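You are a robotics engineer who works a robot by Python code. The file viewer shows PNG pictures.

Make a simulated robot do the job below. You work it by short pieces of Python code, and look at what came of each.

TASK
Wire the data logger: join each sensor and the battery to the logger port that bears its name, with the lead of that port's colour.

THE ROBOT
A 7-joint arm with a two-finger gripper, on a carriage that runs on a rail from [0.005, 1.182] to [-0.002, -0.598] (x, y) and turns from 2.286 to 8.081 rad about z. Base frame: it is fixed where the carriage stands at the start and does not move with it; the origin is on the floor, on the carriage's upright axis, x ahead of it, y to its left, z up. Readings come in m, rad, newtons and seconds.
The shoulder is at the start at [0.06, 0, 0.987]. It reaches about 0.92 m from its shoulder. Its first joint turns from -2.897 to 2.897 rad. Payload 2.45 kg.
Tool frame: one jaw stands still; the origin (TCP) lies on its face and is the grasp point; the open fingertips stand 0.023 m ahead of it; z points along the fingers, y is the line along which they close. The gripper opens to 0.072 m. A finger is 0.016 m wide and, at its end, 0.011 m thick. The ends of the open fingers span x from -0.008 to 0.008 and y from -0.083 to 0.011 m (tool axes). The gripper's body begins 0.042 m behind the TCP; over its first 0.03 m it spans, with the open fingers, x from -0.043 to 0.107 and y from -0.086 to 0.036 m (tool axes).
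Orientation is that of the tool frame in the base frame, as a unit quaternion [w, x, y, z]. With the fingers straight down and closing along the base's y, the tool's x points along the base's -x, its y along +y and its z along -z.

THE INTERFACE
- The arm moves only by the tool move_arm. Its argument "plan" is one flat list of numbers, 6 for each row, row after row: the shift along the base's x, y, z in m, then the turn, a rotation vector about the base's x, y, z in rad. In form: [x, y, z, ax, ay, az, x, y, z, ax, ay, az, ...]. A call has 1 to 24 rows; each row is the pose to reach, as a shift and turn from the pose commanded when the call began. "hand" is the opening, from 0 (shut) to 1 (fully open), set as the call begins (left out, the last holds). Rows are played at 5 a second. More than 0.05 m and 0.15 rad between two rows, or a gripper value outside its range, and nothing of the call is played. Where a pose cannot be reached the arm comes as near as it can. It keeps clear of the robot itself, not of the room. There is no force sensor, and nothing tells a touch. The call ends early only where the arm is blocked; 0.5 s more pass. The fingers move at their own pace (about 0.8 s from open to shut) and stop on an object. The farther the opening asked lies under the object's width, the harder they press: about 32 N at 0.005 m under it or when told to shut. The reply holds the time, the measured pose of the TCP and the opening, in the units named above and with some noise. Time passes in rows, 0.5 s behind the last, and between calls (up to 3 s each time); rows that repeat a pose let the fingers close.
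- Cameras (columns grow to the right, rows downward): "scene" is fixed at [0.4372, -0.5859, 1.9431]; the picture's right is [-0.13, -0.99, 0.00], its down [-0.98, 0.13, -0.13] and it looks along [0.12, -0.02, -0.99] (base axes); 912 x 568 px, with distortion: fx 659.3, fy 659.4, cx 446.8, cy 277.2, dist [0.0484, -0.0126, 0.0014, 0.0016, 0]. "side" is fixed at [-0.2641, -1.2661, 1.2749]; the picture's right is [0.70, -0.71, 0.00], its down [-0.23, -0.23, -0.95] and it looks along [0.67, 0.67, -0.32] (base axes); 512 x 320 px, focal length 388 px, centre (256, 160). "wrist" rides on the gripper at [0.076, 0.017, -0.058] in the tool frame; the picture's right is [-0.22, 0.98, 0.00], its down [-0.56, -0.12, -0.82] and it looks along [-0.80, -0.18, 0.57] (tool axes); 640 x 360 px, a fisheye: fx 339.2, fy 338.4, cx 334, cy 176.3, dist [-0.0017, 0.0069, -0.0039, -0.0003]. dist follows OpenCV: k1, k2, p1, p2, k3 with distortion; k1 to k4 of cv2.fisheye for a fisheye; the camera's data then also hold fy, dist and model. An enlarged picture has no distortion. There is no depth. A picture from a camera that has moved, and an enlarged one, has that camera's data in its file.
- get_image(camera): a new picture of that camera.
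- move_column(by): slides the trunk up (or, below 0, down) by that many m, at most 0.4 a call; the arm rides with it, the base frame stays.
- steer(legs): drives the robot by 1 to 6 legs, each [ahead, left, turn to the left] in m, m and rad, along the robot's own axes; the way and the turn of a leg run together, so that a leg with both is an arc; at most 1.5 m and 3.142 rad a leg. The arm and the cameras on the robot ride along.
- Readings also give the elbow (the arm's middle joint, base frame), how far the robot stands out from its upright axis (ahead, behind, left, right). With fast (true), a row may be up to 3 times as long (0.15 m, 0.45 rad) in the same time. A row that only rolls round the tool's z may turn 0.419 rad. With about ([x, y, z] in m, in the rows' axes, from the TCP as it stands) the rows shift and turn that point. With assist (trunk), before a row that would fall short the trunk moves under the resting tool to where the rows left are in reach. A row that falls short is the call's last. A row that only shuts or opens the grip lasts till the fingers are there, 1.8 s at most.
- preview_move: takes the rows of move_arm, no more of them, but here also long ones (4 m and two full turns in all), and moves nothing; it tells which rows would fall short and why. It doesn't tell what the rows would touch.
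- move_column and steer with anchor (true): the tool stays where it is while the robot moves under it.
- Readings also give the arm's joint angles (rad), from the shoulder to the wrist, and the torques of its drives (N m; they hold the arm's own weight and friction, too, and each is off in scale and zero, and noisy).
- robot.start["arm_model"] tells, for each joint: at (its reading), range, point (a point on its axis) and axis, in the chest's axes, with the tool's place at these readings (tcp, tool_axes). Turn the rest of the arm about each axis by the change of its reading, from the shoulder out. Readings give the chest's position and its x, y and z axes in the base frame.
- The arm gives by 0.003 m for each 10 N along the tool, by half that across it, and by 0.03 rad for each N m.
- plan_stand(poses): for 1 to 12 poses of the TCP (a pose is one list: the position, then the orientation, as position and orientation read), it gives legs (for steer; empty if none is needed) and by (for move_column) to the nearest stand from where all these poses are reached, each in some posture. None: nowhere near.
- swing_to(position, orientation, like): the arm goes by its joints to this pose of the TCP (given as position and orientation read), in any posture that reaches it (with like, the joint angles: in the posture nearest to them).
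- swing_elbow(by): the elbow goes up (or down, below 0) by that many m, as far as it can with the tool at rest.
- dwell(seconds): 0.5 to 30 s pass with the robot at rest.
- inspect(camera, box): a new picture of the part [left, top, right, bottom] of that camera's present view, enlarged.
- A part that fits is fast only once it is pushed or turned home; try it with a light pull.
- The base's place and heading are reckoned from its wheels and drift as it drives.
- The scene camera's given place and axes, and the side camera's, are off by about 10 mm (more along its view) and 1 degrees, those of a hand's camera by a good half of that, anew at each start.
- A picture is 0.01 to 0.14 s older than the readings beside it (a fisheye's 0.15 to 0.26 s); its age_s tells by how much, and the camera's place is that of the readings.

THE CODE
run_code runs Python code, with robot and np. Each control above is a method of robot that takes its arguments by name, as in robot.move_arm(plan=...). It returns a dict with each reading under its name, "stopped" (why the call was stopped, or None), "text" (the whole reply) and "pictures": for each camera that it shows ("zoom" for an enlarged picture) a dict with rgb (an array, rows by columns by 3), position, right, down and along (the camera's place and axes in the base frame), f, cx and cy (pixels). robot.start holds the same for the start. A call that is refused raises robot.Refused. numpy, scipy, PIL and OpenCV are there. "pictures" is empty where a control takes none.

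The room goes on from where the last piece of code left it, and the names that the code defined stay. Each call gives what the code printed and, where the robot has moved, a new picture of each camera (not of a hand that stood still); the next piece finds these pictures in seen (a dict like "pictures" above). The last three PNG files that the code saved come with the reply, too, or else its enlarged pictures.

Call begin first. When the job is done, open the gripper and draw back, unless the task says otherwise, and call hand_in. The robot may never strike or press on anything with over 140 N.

Request:
begin()

```text
The code runs in /workdir/runs/start0.
time: 0.0
position: [-0.0057, -0.4064, 1.0963]
orientation: [0.0, 0.001, 1.0, -0.001]
gripper_width: 0.0721
joint angles: [1.756, 0.157, 0.024, 1.855, -0.379, 1.332, -2.103]
joint torques: [0.9, -14.83, 0.44, -7.41, -0.02, -0.13, 0.0]
elbow: [0.0423, -0.1002, 1.3833]
trunk travel left (down, up): [-0.47, 0.12]
robot x, y, heading: [-0.0005, -0.0007, -0.003]
stands out: [0.218, 0.228, 1.392, 0.809]
chest position: [-0.0015, -0.0013, 0.987]
chest axes: [[1.0, 0.0, 0.0], [0.0, 1.0, 0.0], [0.0, 0.0, 1.0]]
at 0 s; pictures: scene, wrist, side
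```

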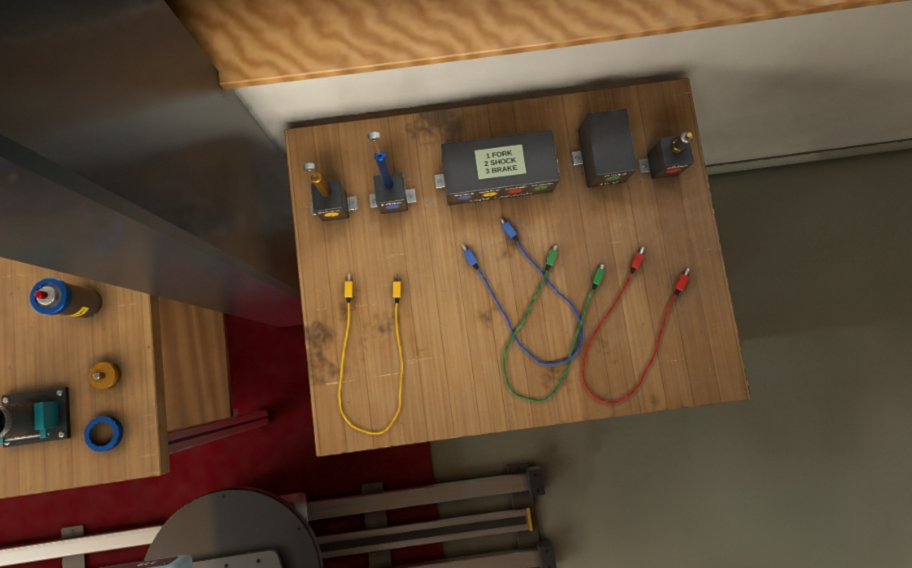

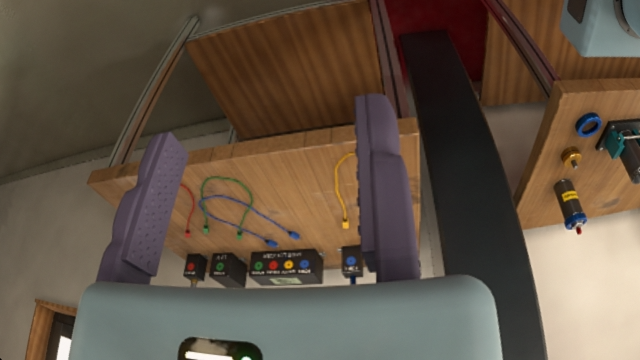

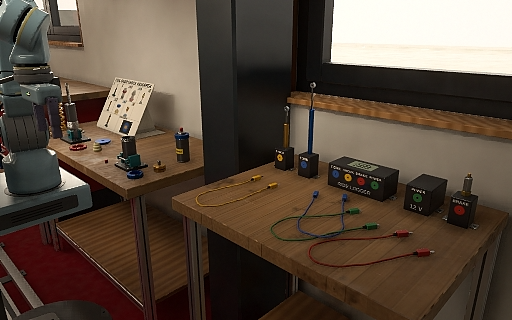

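```python
import pprint
s=robot.start
print({k:v for k,v in s.items() if k not in('pictures',)})
for k,p in s['pictures'].items():
    print(k,{a:b for a,b in p.items() if a!='rgb'})
from PIL import Image
r=robot.inspect(camera='side',box=[260,130,500,250]); Image.fromarray(r['pictures']['zoom']['rgb']).save('a.png')
print({a:b for a,b in r['pictures']['zoom'].items() if a!='rgb'}, r['pictures']['zoom']['rgb'].shape)
r=robot.inspect(camera='scene',box=[290,90,720,320]); Image.fromarray(r['pictures']['zoom']['rgb']).save('b.png')
r=robot.inspect(camera='scene',box=[420,200,720,420]); Image.fromarray(r['pictures']['zoom']['rgb']).save('c.png')
```

```text
{'stopped': None, 'text': 'time: 0.0\nposition: [-0.0057, -0.4064, 1.0963]\norientation: [0.0, 0.001, 1.0, -0.001]\ngripper_width: 0.0721\njoint angles: [1.756, 0.157, 0.024, 1.855, -0.379, 1.332, -2.103]\njoint torques: [0.9, -14.83, 0.44, -7.41, -0.02, -0.13, 0.0]\nelbow: [0.0423, -0.1002, 1.3833]\ntrunk travel left (down, up): [-0.47, 0.12]\nrobot x, y, heading: [-0.0005, -0.0007, -0.003]\nstands out: [0.218, 0.228, 1.392, 0.809]\nchest position: [-0.0015, -0.0013, 0.987]\nchest axes: [[1.0, 0.0, 0.0], [0.0, 1.0, 0.0], [0.0, 0.0, 1.0]]', 'time': 0.0, 'position': [-0.0057, -0.4064, 1.0963], 'orientation': [0.0, 0.001, 1.0, -0.001], 'gripper_width': 0.0721, 'joint angles': [1.756, 0.157, 0.024, 1.855, -0.379, 1.332, -2.103], 'joint torques': [0.9, -14.83, 0.44, -7.41, -0.02, -0.13, 0.0], 'elbow': [0.0423, -0.1002, 1.3833], 'trunk travel left (down, up)': [-0.47, 0.12], 'robot x, y, heading': [-0.0005, -0.0007, -0.003], 'stands out': [0.218, 0.228, 1.392, 0.809], 'chest position': [-0.0015, -0.0013, 0.987], 'chest axes': [[1.0, 0.0, 0.0], [0.0, 1.0, 0.0], [0.0, 0.0, 1.0]], 'arm_model': {'at': [1.7551, 0.15743, 0.02409, 1.85511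, -0.37856, 1.33204, -2.10399], 'range': [[-2.86234, 2.86234], [-1.46608, 2.05949], [-2.56563, 2.56563], [0.03491, 2.56563], [-2.86234, 2.86234], [-2.86234, 2.86234], [-3.00197, 3.00197]], 'point': [[0.06, 0.0, -0.1684], [0.06, 0.0, 0.0], [0.0565, -0.0188, 0.1203], [0.0423, -0.0999, 0.3949], [0.0248, -0.2086, 0.3851], [-0.0067, -0.4053, 0.2909], [-0.0067, -0.4053, 0.2209]], 'axis': [[0.0, 0.0, -1.0], [0.9831, -0.1833, 0.0], [-0.0287, -0.1541, 0.9876], [0.9871, -0.1598, 0.0038], [-0.1429, -0.8926, -0.4275], [0.7457, -0.4401, -0.5002], [0.0, 0.0, -1.0]], 'slides': [False, False, False, False, False, False, False], 'tcp': [-0.0067, -0.4053, 0.1093], 'tool_axes': [[-1.0, 0.0, 0.0], [0.0, 1.0, 0.0], [0.0, 0.0, -1.0]]}}
scene {'position': array([ 0.4372, -0.5859,  1.9431]), 'right': array([-0.1288, -0.9917,  0.    ]), 'down': array([-0.9838,  0.1277, -0.1258]), 'along': array([ 0.1247, -0.0162, -0.9921]), 'f': 659.3, 'cx': 446.8, 'cy': 277.2, 'fy': 659.4, 'dist': array([ 0.0484, -0.0126,  0.0014,  0.0016,  0.    ]), 'model': 'radial', 'age_s': 0.128}
wrist {'position': array([-0.0819, -0.3885,  1.1539]), 'right': array([0.2169, 0.9762, 0.0015]), 'down': array([ 0.5595, -0.1255,  0.8193]), 'along': array([ 0.7999, -0.1768, -0.5734]), 'f': 339.2, 'cx': 334.0, 'cy': 176.3, 'fy': 338.4, 'dist': array([-0.0017,  0.0069, -0.0039, -0.0003]), 'model': 'fisheye', 'age_s': 0.181}
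side {'position': array([-0.2641, -1.2661,  1.2749]), 'right': array([ 0.7033, -0.7109,  0.    ]), 'down': array([-0.2276, -0.2252, -0.9473]), 'along': array([ 0.6734,  0.6663, -0.3202]), 'f': 388.3, 'cx': 256.0, 'cy': 160.0, 'age_s': 0.079}
{'position': array([-0.2641, -1.2661,  1.2749]), 'right': array([ 0.7033, -0.7109,  0.    ]), 'down': array([-0.2276, -0.2252, -0.9473]), 'along': array([ 0.6734,  0.6663, -0.3202]), 'f': 828.4, 'cx': -8.5, 'cy': 96.0, 'age_s': 0.079} (320, 512, 3)
at 0 s; pictures: a.png, b.png, c.png
```

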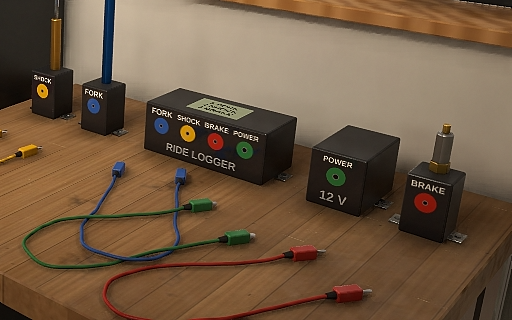

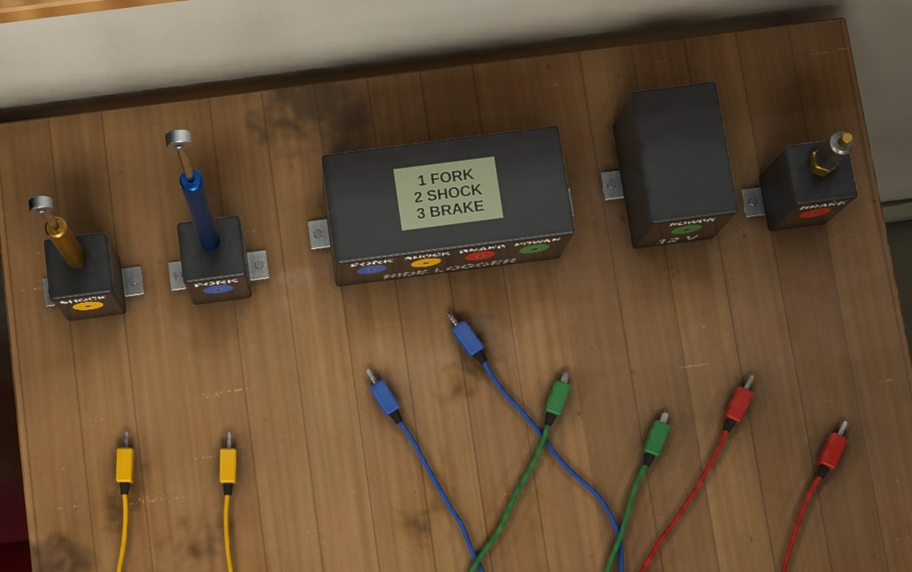

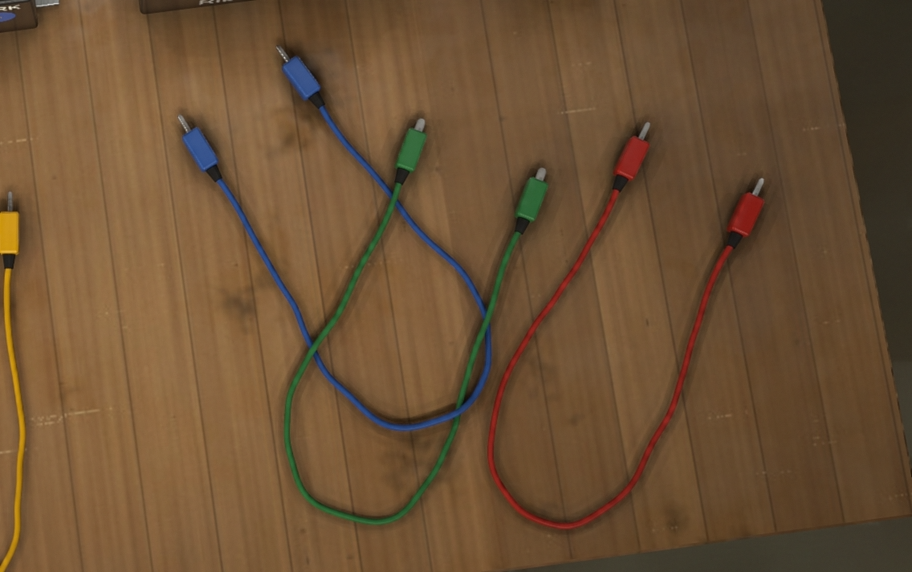

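```python
import cv2
from scipy.spatial.transform import Rotation as Rot
np.set_printoptions(precision=4,suppress=True,linewidth=150)
def ray(p,u,v):
    fx=p['f'];fy=p.get('fy',fx)
    K=np.array([[fx,0,p['cx']],[0,fy,p['cy']],[0,0,1.]])
    pt=np.array([[[u,v]]],float)
    m=p.get('model')
    if m=='fisheye': x,y=cv2.fisheye.undistortPoints(pt,K,np.array(p['dist'],float))[0,0]
    elif m=='radial': x,y=cv2.undistortPoints(pt,K,np.array(p['dist'],float))[0,0]
    else: x,y=(u-p['cx'])/fx,(v-p['cy'])/fy
    d=x*np.array(p['right'])+y*np.array(p['down'])+np.array(p['along'])
    return np.array(p['position']),d/np.linalg.norm(d)
def proj(p,X):
    X=np.atleast_2d(np.array(X,float))-p['position']
    c=np.stack([X@p['right'],X@p['down'],X@p['along']],1)
    fx=p['f'];fy=p.get('fy',fx)
    K=np.array([[fx,0,p['cx']],[0,fy,p['cy']],[0,0,1.]])
    m=p.get('model')
    if m=='fisheye': o=cv2.fisheye.projectPoints(c[None],np.zeros(3),np.zeros(3),K,np.array(p['dist'],float))[0][0]
    elif m=='radial': o=cv2.projectPoints(c,np.zeros(3),np.zeros(3),K,np.array(p['dist'],float))[0][:,0]
    else: o=np.stack([fx*c[:,0]/c[:,2]+p['cx'],fy*c[:,1]/c[:,2]+p['cy']],1)
    return o
def tri(rays):
    A=np.zeros((3,3));b=np.zeros(3)
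    for o,d in rays:
        M=np.eye(3)-np.outer(d,d);A+=M;b+=M@o
    X=np.linalg.solve(A,b)
    return X,[float(np.linalg.norm(np.cross(X-o,d))) for o,d in rays]
def onz(p,u,v,z):
    o,d=ray(p,u,v);return o+d*(z-o[2])/d[2]
def zoom(cam,box,name=None):
    p=robot.inspect(camera=cam,box=[int(b) for b in box])['pictures']['zoom']
    if name: Image.fromarray(p['rgb']).save(name)
    return p
A=zoom('side',[260,130,500,250]);B=zoom('scene',[290,90,720,320])
for n,a,b in [('shock',(42,91),(87,306)),('fork',(93,106),(217,289)),('Lfork',(161,125),(371,269)),('Lshock',(187,133),(425,262)),('Lbrake',(215,141),(480,255)),('Lpower',(244,150),(535,248)),('power',(336,177),(686,229)),('brake',(425,202),(815,213)),('red1',(305,252),(739,405)),('red2',(348,292),(832,450)),('g1',(201,205),(557,398)),('g2',(237,237),(656,438)),('b1',(118,169),(384,397)),('b2',(181,175),(467,337)),('y2',(27,150),(228,465)),('logtopFL',(146,100),(333,263)),('logtopFR',(264,135),(575,232)),('logbotFR',(261,185),(564,257))]:
    print(n,*tri([ray(A,*a),ray(B,*b)]))
S=s['pictures']
for n,a,b in [('tblNL',(172,198),(317,456)),('tblFR',(509,213),(689,78)),('forktop',(313,85),(374,135)),('shocktop',(288,100),(310,166))]:
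    print(n,*tri([ray(S['side'],*a),ray(S['scene'],*b)]))
```

```text
shock [ 0.7053 -0.4231  0.8502] [0.00021060529167295016, 0.00021060529167270112]
fork [ 0.706  -0.527   0.8498] [0.0001221804061275698, 0.00012218040612782551]
Lfork [ 0.7062 -0.6506  0.851 ] [0.0004637936864624848, 0.00046379368646246743]
Lshock [ 0.7065 -0.6939  0.8504] [0.00041316613118837534, 0.000413166131188317]
Lbrake [ 0.7065 -0.7381  0.8506] [0.0005410158220684032, 0.0005410158220685235]
Lpower [ 0.7065 -0.7822  0.8501] [0.00026756028209686325, 0.0002675602820970198]
power [ 0.7074 -0.9055  0.849 ] [0.0016492638813986285, 0.001649263881398505]
brake [ 0.7068 -1.0097  0.8504] [0.0019153509403739334, 0.0019153509403740483]
red1 [ 0.566  -0.9357  0.8122] [0.0019314405919814365, 0.0019314405919812776]
red2 [ 0.5196 -1.0039  0.8115] [0.0012722322253191165, 0.001272232225319011]
g1 [ 0.5905 -0.7894  0.8114] [0.0012124443096382597, 0.0012124443096383905]
g2 [ 0.5474 -0.8637  0.8111] [0.000688053163072605, 0.0006880531630724638]
b1 [ 0.6087 -0.6489  0.8118] [3.3167989561177266e-05, 3.316798956111122e-05]
b2 [ 0.6493 -0.7232  0.8131] [0.0007243910446373538, 0.0007243910446372961]
y2 [ 0.569  -0.5159  0.8132] [0.0009066935625406531, 0.0009066935625407163]
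logtopFL [ 0.7076 -0.6207  0.8817] [0.0010519635853467903, 0.0010519635853468686]
logtopFR [ 0.7073 -0.8087  0.879 ] [0.0008965929174757777, 0.0008965929174759892]
logbotFR [ 0.7059 -0.8121  0.8086] [1.0279653889691583e-06, 1.0279653887870437e-06]
tblNL [ 0.309  -0.3493  0.8006] [0.00014845945547777706, 0.00014845945547769686]
tblFR [ 0.883  -1.0837  0.8045] [0.0031316545736541483, 0.003131654573654025]
forktop [ 0.7397 -0.5276  1.1075] [0.001779217483443734, 0.0017792174834435246]
shocktop [ 0.7296 -0.4321  1.0494] [0.0008257900743232775, 0.0008257900743234343]
at 0 s; pictures: 005_zoom.png, 006_zoom.png
```

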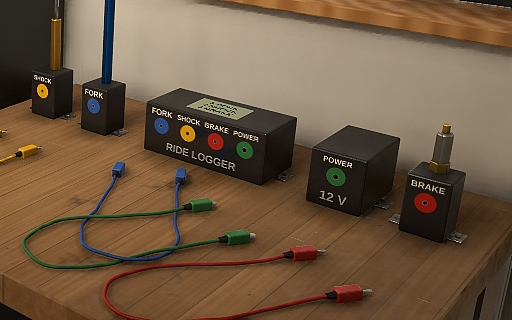

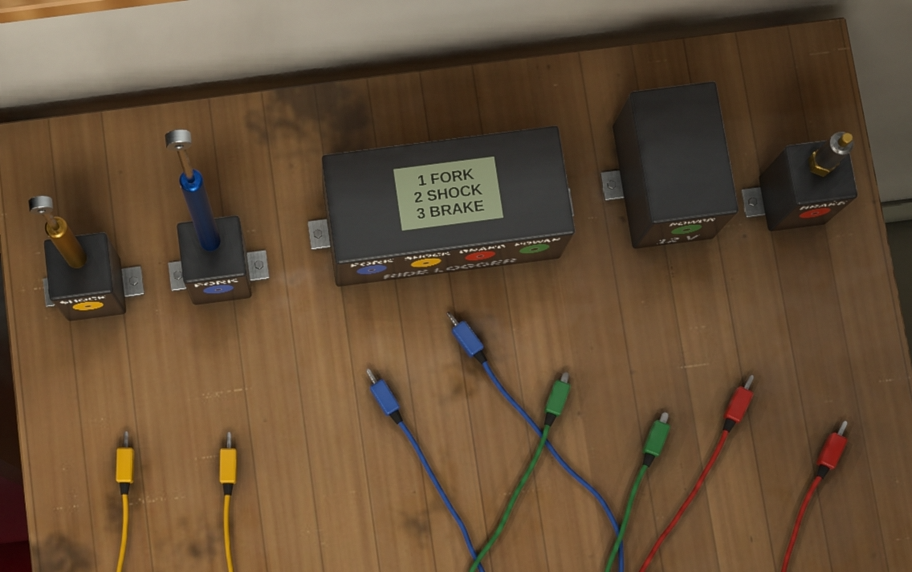

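```python
zoom('scene',[455,205,615,305],'a.png')
zoom('side',[330,185,440,265],'b.png')
zoom('side',[0,0,200,200],'c.png')
def Rtool(yaw=0,tilt=0):
    # yaw about base z; tilt>0: fingers point forward
    R0=Rot.from_matrix(np.array([[-1,0,0],[0,1,0],[0,0,-1.]]))
    return Rot.from_euler('z',yaw)*Rot.from_euler('y',-tilt)*R0
def q(R):
    x,y,z,w=R.as_quat();return [float(w),float(x),float(y),float(z)]
def Rq(o): return Rot.from_quat([o[1],o[2],o[3],o[0]])
T=np.radians(17)
print(Rtool(0,T).as_matrix())
poses=[[0.69,-0.42,0.87]+q(Rtool(0,T)),[0.69,-1.01,0.87]+q(Rtool(0,T)),[0.52,-1.0,0.825]+q(Rtool(-0.5,T)),[0.57,-0.43,0.825]+q(Rtool(-0.1,T)),[0.65,-0.72,0.825]+q(Rtool(0.5,T))]
print(robot.plan_stand(poses=poses))
```

```text
[[-0.9563  0.      0.2924]
 [ 0.      1.      0.    ]
 [-0.2924  0.     -0.9563]]
{'stopped': None, 'text': 'legs: None\nby: None', 'legs': None, 'by': None, 'pictures': {}}
at 0 s; pictures: scene, wrist, side, a.png, b.png, c.png
```

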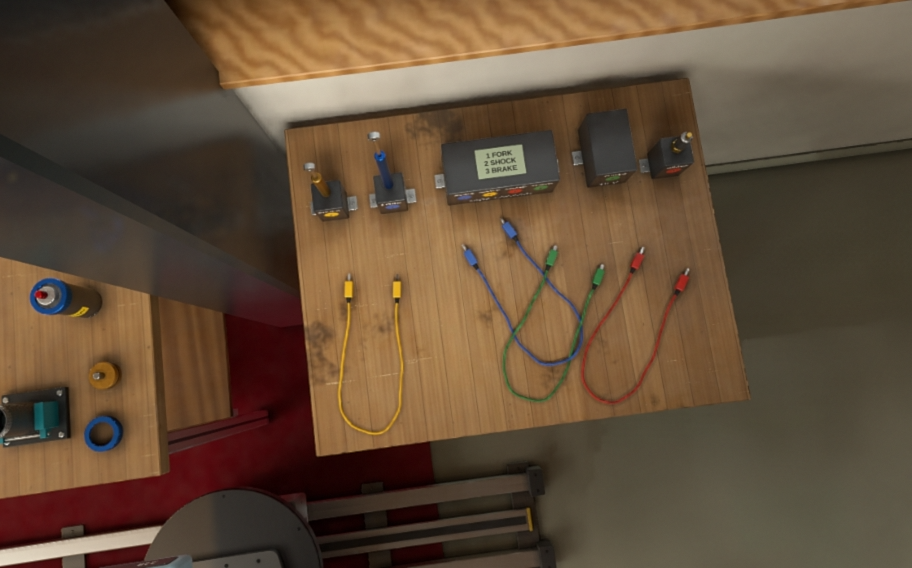

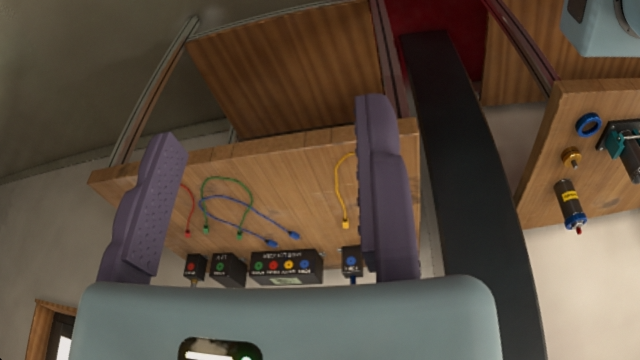

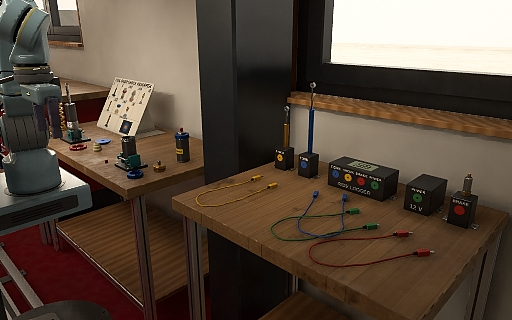

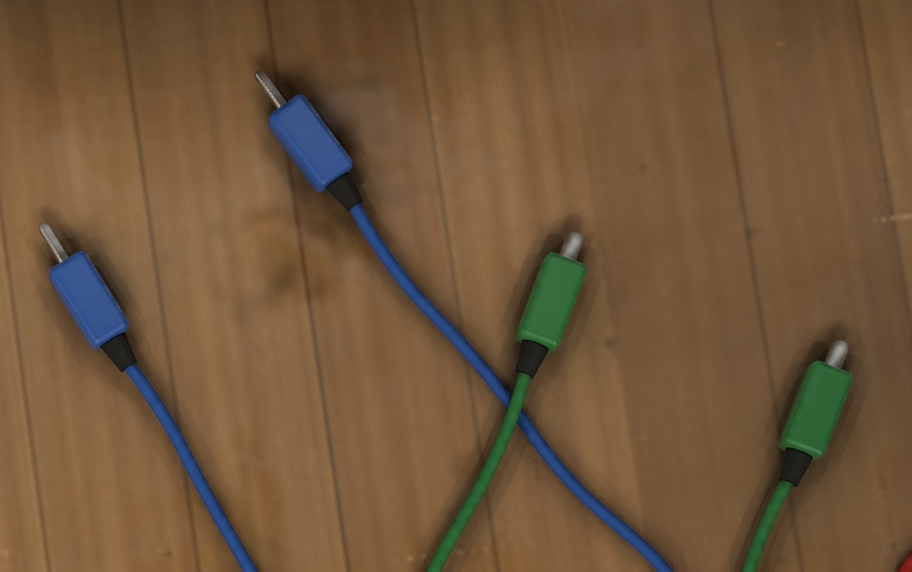

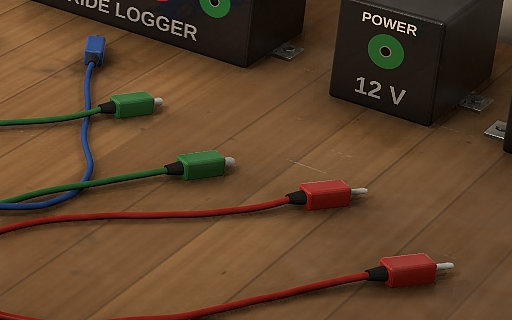

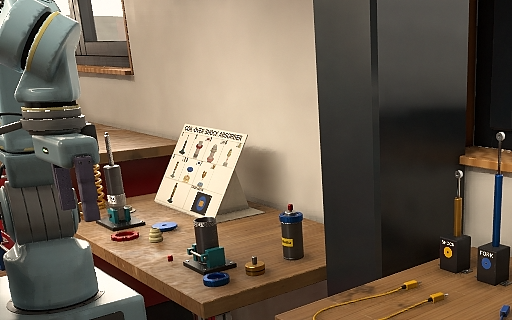

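```python
for p in poses: print(robot.plan_stand(poses=[p])['text'])
r=robot.steer(legs=[[0,-0.58,0]]);print(r['text'])
for p in poses: print(robot.plan_stand(poses=[p])['text'])
print(robot.plan_stand(poses=poses)['text'])
```

```text
legs: [[-0.0012, -0.3039, 0.0]]
by: 0.0
legs: None
by: None
legs: [[-0.0024, -0.5954, 0.0]]
by: 0.0
legs: [[-0.0003, -0.0789, 0.0]]
by: 0.0
legs: [[-0.0021, -0.5289, 0.0]]
by: 0.0
time: 3.5
position: [-0.0028, -0.9819, 1.096]
orientation: [0.0, -0.006, 1.0, 0.0]
gripper_width: 0.0721
joint angles: [1.756, 0.157, 0.024, 1.855, -0.379, 1.332, -2.103]
joint torques: [0.58, -14.89, 0.4, -7.56, -0.07, -0.17, 0.08]
elbow: [0.0419, -0.6731, 1.3802]
trunk travel left (down, up): [-0.47, 0.12]
robot x, y, heading: [-0.0045, -0.5792, 0.015]
stands out: [0.219, 0.228, 1.97, 0.491]
chest position: [-0.0016, -0.5778, 0.9883]
chest axes: [[0.9999, 0.0125, 0.0], [-0.0125, 0.9999, 0.0001], [0.0, -0.0001, 1.0]]
legs: [[0.0008, 0.07, 0.0]]
by: 0.0
legs: None
by: None
legs: []
by: 0.0
legs: []
by: 0.0
legs: []
by: 0.0
legs: None
by: None
at 4 s; pictures: scene, wrist, side
```

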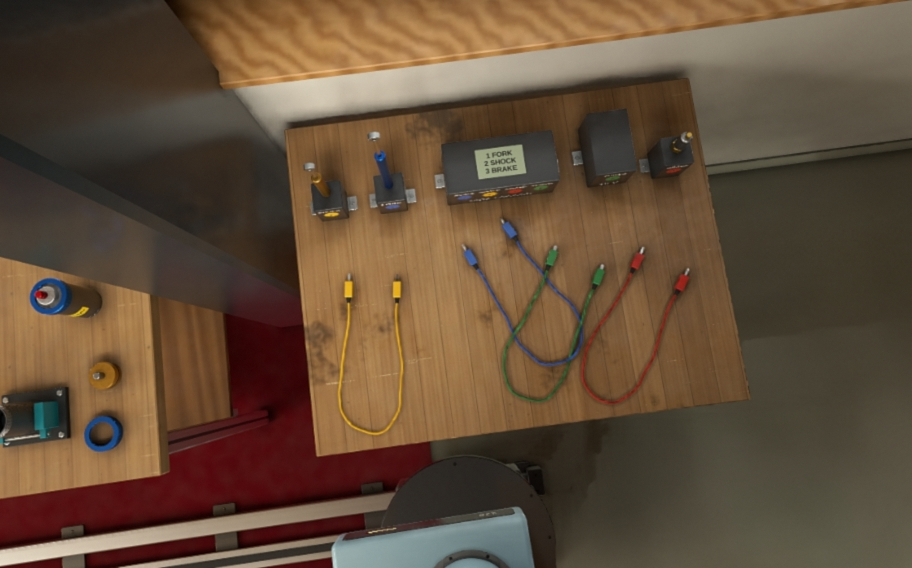

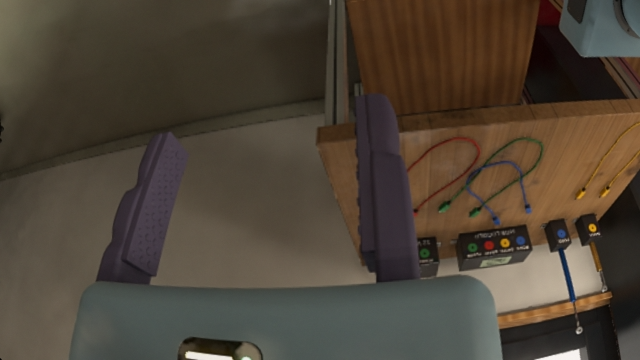

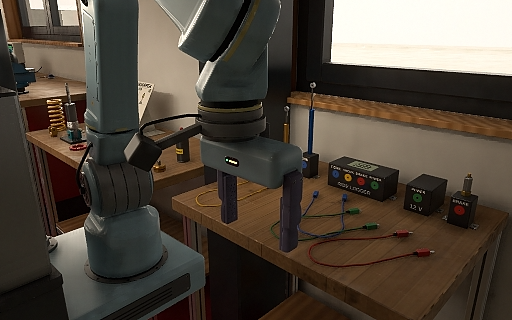

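```python
am=s['arm_model']
AT=np.array(am['at']);PT=np.array(am['point']);AX=np.array(am['axis']);AX/=np.linalg.norm(AX,axis=1)[:,None];RG=np.array(am['range'])
def fk(j):
    R=np.eye(3);t=np.zeros(3);pts=[]
    for i in range(7):
        pts.append(R@PT[i]+t)
        Ri=Rot.from_rotvec(AX[i]*(j[i]-AT[i])).as_matrix()
        ti=PT[i]-Ri@PT[i]
        t=R@ti+t;R=R@Ri
    return R@np.array(am['tcp'])+t,R@np.array(am['tool_axes']).T,np.array(pts)
for j4 in [0.035,0.1,0.2,0.3,0.4,0.5,0.6,0.8,1.0,1.2]:
    j=AT.copy();j[3]=j4;print(j4,np.linalg.norm(fk(j)[2][5]-PT[1]))
for tilt in [10,17,20,25,30]:
    for pos in [[0.69,-1.01,0.867],[0.69,-0.905,0.867]]:
        print(tilt,pos,robot.plan_stand(poses=[pos+q(Rtool(0,np.radians(tilt)))])['text'].replace('\n',' '))
zoom('scene',[490,295,600,375],'a.png');
```

```text
0.035 0.7312286390902009
0.1 0.7329223862574662
0.2 0.7340349487422774
0.3 0.7333353843345625
0.4 0.7308255063642509
0.5 0.7265118226975955
0.6 0.7204055259157394
0.8 0.7028831819250099
1.0 0.6784409414964381
1.2 0.6473346609987795
10 [0.69, -1.01, 0.867] legs: None by: None
10 [0.69, -0.905, 0.867] legs: [[-0.0007, -0.0187, 0.0]] by: 0.0
17 [0.69, -1.01, 0.867] legs: None by: None
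17 [0.69, -0.905, 0.867] legs: [[-0.0007, -0.0187, 0.0]] by: 0.0
20 [0.69, -1.01, 0.867] legs: [[-0.0007, -0.0187, 0.0], [0.0, 0.0, -0.524]] by: 0.0
20 [0.69, -0.905, 0.867] legs: [[-0.0007, -0.0187, 0.0]] by: 0.0
25 [0.69, -1.01, 0.867] legs: [[-0.0007, -0.0187, 0.0]] by: 0.0
25 [0.69, -0.905, 0.867] legs: [[-0.0007, -0.0187, 0.0]] by: 0.0
30 [0.69, -1.01, 0.867] legs: [[-0.0007, -0.0187, 0.0]] by: 0.0
30 [0.69, -0.905, 0.867] legs: [[-0.0007, -0.0187, 0.0]] by: 0.0
at 4 s; pictures: scene, wrist, side, a.png
```

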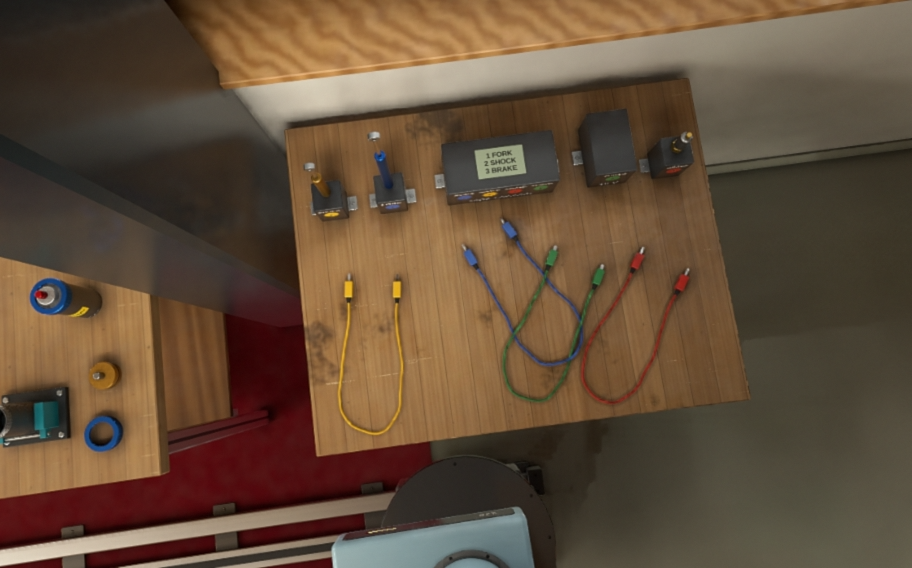

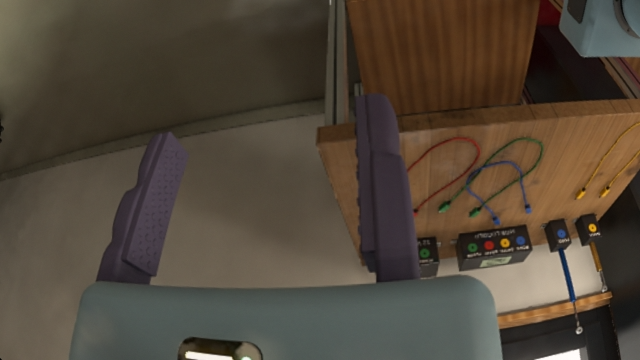

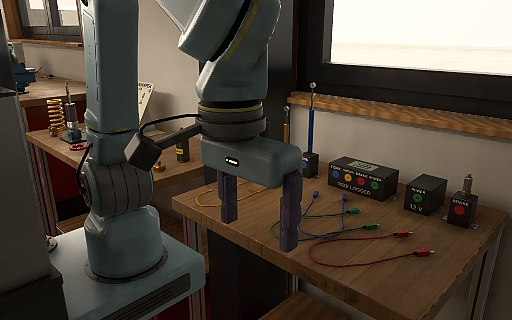

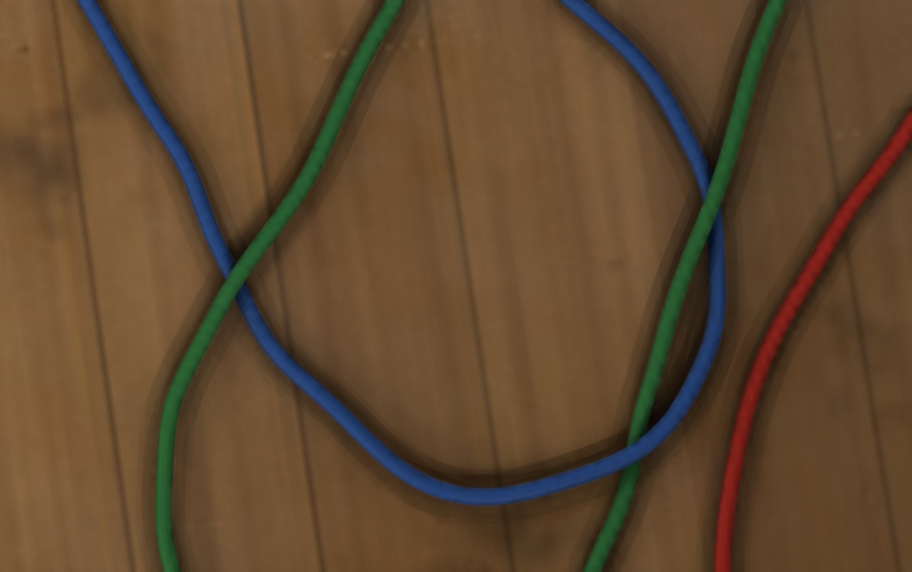

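```python
r=robot.steer(legs=[[0,-0.018,-0.012]]);print(r['text'])
CMD={'p':np.array(r['position']),'R':Rq(r['orientation'])}
LAST={'r':r}
def rows_to(p0,R0,p1,R1,step=0.03,astep=0.1):
    dp=np.array(p1)-p0;dr=(R1*R0.inv()).as_rotvec()
    n=max(1,int(np.ceil(max(np.linalg.norm(dp)/step,np.linalg.norm(dr)/astep))))
    return [(p0+dp*(i+1)/n,Rot.from_rotvec(dr*(i+1)/n)*R0) for i in range(n)]
def flat(rows):
    o=[]
    for p,R in rows: o+=list(p-CMD['p'])+list((R*CMD['R'].inv()).as_rotvec())
    return [float(x) for x in o]
def play(rows,hand=None,verbose=True):
    for i in range(0,len(rows),24):
        ch=rows[i:i+24]
        kw={} if hand is None else {'hand':float(hand)}
        r=robot.move_arm(plan=flat(ch),**kw);LAST['r']=r
        CMD['p'],CMD['R']=ch[-1]
        if r['stopped']:
            print('STOPPED',r['stopped']);print(r['text']);break
    if verbose: rep(r)
    return r
def rep(r):
    e=(Rq(r['orientation'])*CMD['R'].inv()).as_rotvec()
    print('t',r['time'],'pos',np.array(r['position']),'err mm',(np.array(r['position'])-CMD['p'])*1e3,'rot',e,'w',r['gripper_width'],'j',r['joint angles'])
def goto(p,R=None,hand=None,step=0.03,astep=0.1,verbose=True,hold=0):
    R=CMD['R'] if R is None else R
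    rows=rows_to(CMD['p'],CMD['R'],np.array(p,float),R,step,astep)
    return play(rows+[rows[-1]]*hold,hand,verbose)
T=np.radians(20)
rows=rows_to(CMD['p'],CMD['R'],np.array([0.3,-0.95,1.1]),Rtool(0,0))
rows+=rows_to(*rows[-1],np.array([0.55,-0.78,1.0]),Rtool(0,T))
print(len(rows));print(robot.preview_move(plan=flat(rows))['text'])
```

```text
time: 4.5
position: [-0.0087, -0.9997, 1.0963]
orientation: [-0.001, 0.0, 1.0, 0.0]
gripper_width: 0.0721
joint angles: [1.756, 0.157, 0.024, 1.855, -0.379, 1.332, -2.105]
joint torques: [0.44, -14.71, 0.86, -7.45, -0.07, -0.23, 0.12]
elbow: [0.0422, -0.6933, 1.38]
trunk travel left (down, up): [-0.47, 0.12]
robot x, y, heading: [-0.0024, -0.5945, 0.006]
stands out: [0.218, 0.228, 1.987, 0.492]
chest position: [-0.0032, -0.5948, 0.9877]
chest axes: [[1.0, -0.0002, -0.0001], [0.0002, 1.0, 0.0002], [0.0001, -0.0002, 1.0]]
22
every row is in reach
at 4 s; pictures: scene, wrist, side
```

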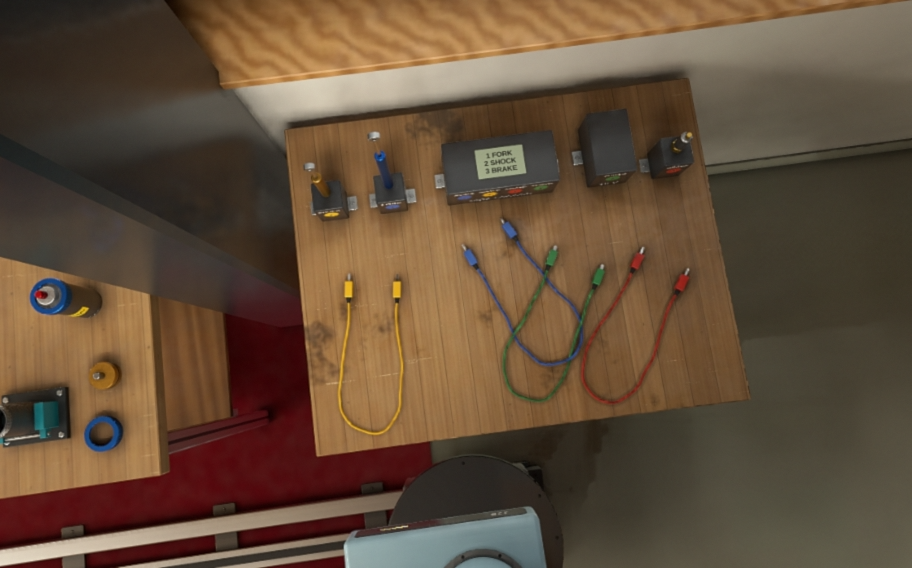

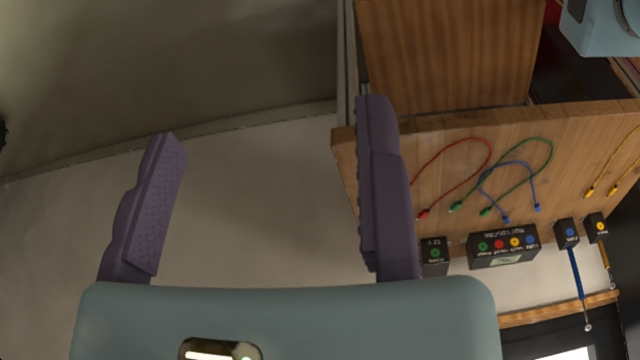

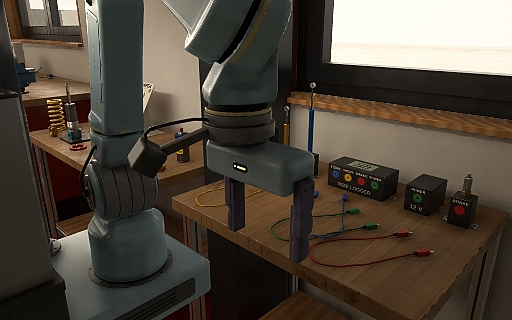

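```python
r=play(rows);print(r['text'])
```

```text
t 9.3 pos [ 0.549  -0.7795  0.9988] err mm [-1.   0.5 -1.2] rot [ 0.0016 -0.0006  0.0023] w 0.0721 j [0.716, 0.424, 0.403, 1.862, -0.232, 0.648, -0.49]
time: 9.3
position: [0.549, -0.7795, 0.9988]
orientation: [0.174, -0.001, 0.985, 0.001]
gripper_width: 0.0721
joint angles: [0.716, 0.424, 0.403, 1.862, -0.232, 0.648, -0.49]
joint torques: [1.18, -19.19, 2.52, -7.76, 0.01, -0.27, -0.04]
elbow: [0.2196, -0.7124, 1.3416]
joints allow a turn about the tool's z of: [5.585, -3.142]
trunk travel left (down, up): [-0.47, 0.12]
robot x, y, heading: [-0.0024, -0.5944, 0.006]
stands out: [0.575, 0.228, 1.987, 0.272]
chest position: [-0.0035, -0.5948, 0.9875]
chest axes: [[1.0, -0.0002, 0.0002], [0.0002, 1.0, 0.0001], [-0.0002, -0.0001, 1.0]]
at 9 s; pictures: scene, wrist, side
```

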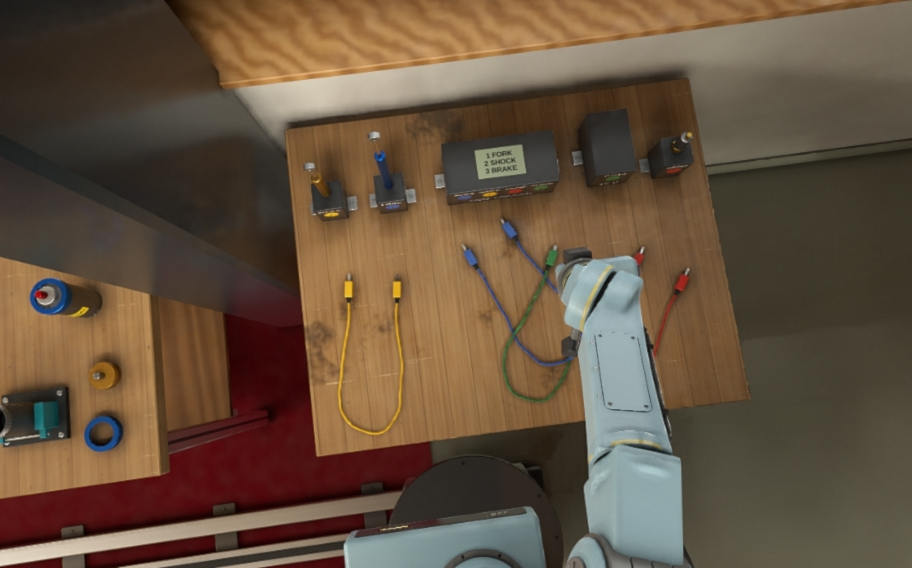

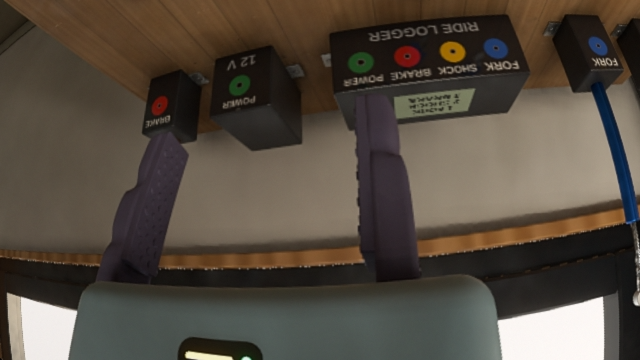

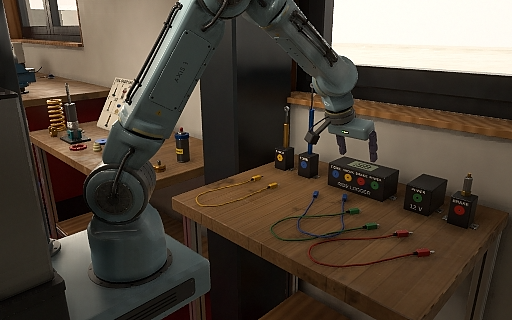

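```python
for i in range(4):
    g=robot.get_image(camera='wrist');p=g['pictures']['wrist']
    print(p['position'],p['right'],p['along'],p['age_s'],[k for k in g.keys()])
for i in range(4):
    g=robot.dwell(seconds=0.5);print(g['position'],g['orientation'],g['joint angles'])
print(r['pictures'].keys())
```

```text
[ 0.4567 -0.764   1.0287] [0.2019 0.9765 0.075 ] [ 0.9481 -0.1756 -0.2652] 0.176 ['stopped', 'text', 'taken', 'pictures']
[ 0.4567 -0.764   1.0287] [0.2019 0.9765 0.075 ] [ 0.9481 -0.1756 -0.2652] 0.176 ['stopped', 'text', 'taken', 'pictures']
[ 0.4567 -0.764   1.0287] [0.2019 0.9765 0.075 ] [ 0.9481 -0.1756 -0.2652] 0.176 ['stopped', 'text', 'taken', 'pictures']
[ 0.4567 -0.764   1.0287] [0.2019 0.9765 0.075 ] [ 0.9481 -0.1756 -0.2652] 0.176 ['stopped', 'text', 'taken', 'pictures']
[0.5494, -0.7799, 0.9989] [0.174, -0.001, 0.985, 0.001] [0.717, 0.424, 0.403, 1.861, -0.232, 0.648, -0.492]
[0.5493, -0.78, 0.9989] [0.174, -0.001, 0.985, 0.001] [0.717, 0.424, 0.403, 1.861, -0.232, 0.648, -0.492]
[0.5493, -0.78, 0.9989] [0.174, -0.001, 0.985, 0.001] [0.717, 0.424, 0.403, 1.861, -0.232, 0.648, -0.492]
[0.5493, -0.7799, 0.9989] [0.174, -0.001, 0.985, 0.001] [0.717, 0.424, 0.403, 1.861, -0.232, 0.648, -0.492]
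dict_keys([])
at 11 s; pictures: scene, wrist, side
```

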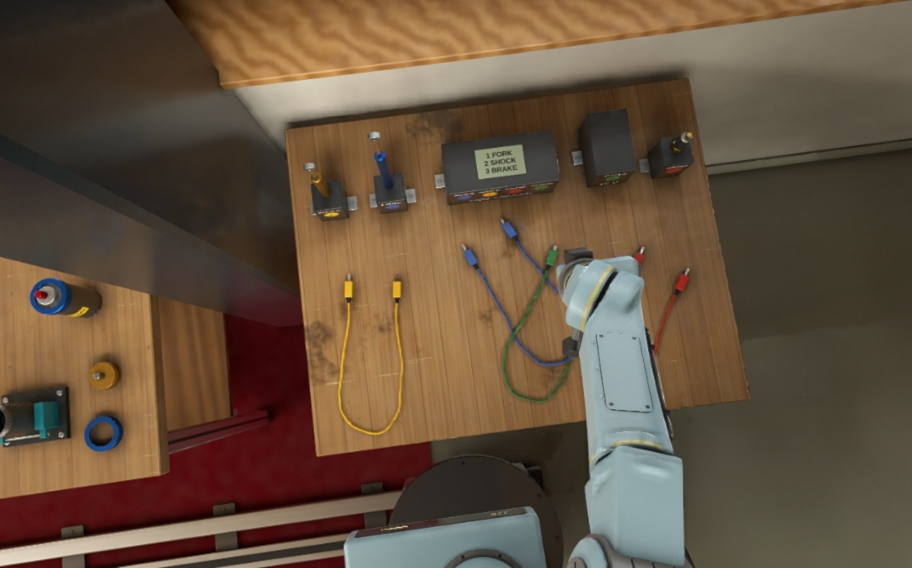

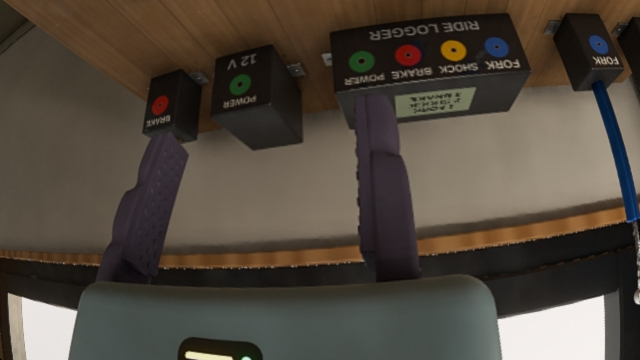

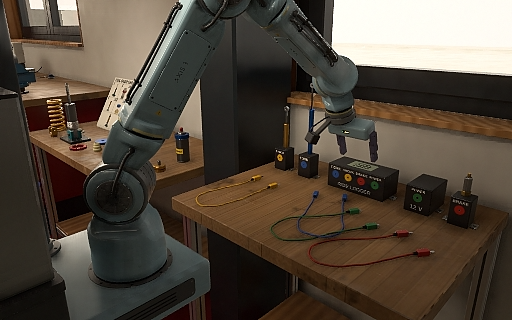

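```python
def snap():
    g=robot.dwell(seconds=0.5);LAST['r']=g
    p=robot.get_image(camera='wrist')['pictures']['wrist']
    p['tp']=np.array(g['position']);p['tR']=Rq(g['orientation']);p['j']=np.array(g['joint angles']);p['w']=g['gripper_width']
    return p
def RT(yaw,tilt,roll=0): return Rot.from_euler('z',yaw)*Rot.from_euler('x',roll)*Rtool(0,np.radians(tilt))
V=[]
for pos,R in [((0.55,-0.78,0.93),RT(0,20)),((0.63,-0.76,0.90),RT(0,20)),((0.62,-0.74,0.94),RT(0,0)),((0.61,-0.70,0.91),RT(0.45,15)),((0.61,-0.80,0.91),RT(-0.45,15)),((0.62,-0.93,0.90),RT(0,20)),((0.60,-0.88,0.91),RT(0.4,20)),((0.58,-0.74,0.93),RT(0,15,0.3)),((0.58,-0.70,0.93),RT(0,15,-0.3)),((0.61,-0.62,0.91),RT(-0.4,20)),((0.62,-0.62,0.90),RT(0,20)),((0.60,-0.50,0.90),RT(0,20))]:
    r=goto(pos,R,hold=1)
    if r['stopped']: break
    V.append(snap())
def mosaic(ims,n,name):
    ims=list(ims)
    while len(ims)%n: ims.append(np.zeros_like(ims[0]))
    Image.fromarray(np.vstack([np.hstack(ims[i:i+n]) for i in range(0,len(ims),n)])).save(name)
mosaic([v['rgb'] for v in V],3,'a.png')
```

```text
t 12.6 pos [ 0.5477 -0.7794  0.9329] err mm [-2.3  0.6  2.9] rot [ 0.0016 -0.0006  0.0023] w 0.0721 j [0.689, 0.529, 0.374, 1.939, -0.25, 0.442, -0.386]
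t 14.2 pos [ 0.6305 -0.7565  0.9011] err mm [0.5 3.5 1.1] rot [ 0.0016 -0.0006  0.0023] w 0.0721 j [0.499, 0.695, 0.281, 1.696, -0.298, 0.508, -0.3]
t 16.1 pos [ 0.622  -0.7388  0.9413] err mm [2.  1.2 1.3] rot [ 0.002 -0.006 -0.004] w 0.0721 j [0.375, 0.712, 0.206, 1.459, -0.473, 1.154, -0.443]
t 18.2 pos [ 0.6082 -0.699   0.9114] err mm [-1.8  1.   1.4] rot [ 0.0025 -0.0052  0.0037] w 0.0721 j [0.543, 0.672, 0.436, 1.738, -0.358, 0.663, -0.696]
t 21.0 pos [ 0.6069 -0.8023  0.91  ] err mm [-3.1 -2.3  0. ] rot [ 0.0025 -0.0063  0.0028] w 0.0721 j [0.367, 0.667, 0.023, 1.672, -0.23, 0.627, -0.009]
t 23.2 pos [ 0.6168 -0.9284  0.9021] err mm [-3.2  1.6  2.1] rot [ 0.0023 -0.0006 -0.0016] w 0.0721 j [0.803, 0.834, 0.365, 1.422, -0.312, 0.728, -0.688]
t 25.0 pos [ 0.5991 -0.8792  0.9107] err mm [-0.9  0.8  0.7] rot [-0.0015  0.      0.0025] w 0.0721 j [0.899, 0.806, 0.543, 1.531, -0.365, 0.784, -1.035]
t 26.9 pos [ 0.5799 -0.7429  0.9281] err mm [-0.1 -2.9 -1.9] rot [-0.0023  0.0024 -0.0009] w 0.0721 j [0.752, 0.658, 0.522, 1.761, -0.103, 0.742, -0.571]
t 29.4 pos [ 0.5789 -0.6988  0.9308] err mm [-1.1  1.2  0.8] rot [ 0.0019 -0.0034  0.0038] w 0.0721 j [0.017, 0.529, -0.126, 1.908, -0.588, 0.513, 0.099]
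t 31.5 pos [ 0.6084 -0.6199  0.9102] err mm [-1.6  0.1  0.2] rot [ 0.0027 -0.0002  0.0017] w 0.0721 j [-0.066, 0.586, -0.094, 1.855, -0.319, 0.447, 0.461]
t 33.3 pos [ 0.6179 -0.6183  0.8992] err mm [-2.1  1.7 -0.8] rot [-0.0039 -0.0026 -0.0007] w 0.0721 j [0.173, 0.618, 0.173, 1.841, -0.358, 0.398, 0.079]
t 35.4 pos [ 0.6001 -0.4985  0.9017] err mm [0.1 1.5 1.7] rot [-0.0013 -0.0049 -0.0043] w 0.0721 j [-0.15, 0.593, 0.063, 1.88, -0.422, 0.393, 0.389]
at 36 s; pictures: scene, wrist, side, a.png
```

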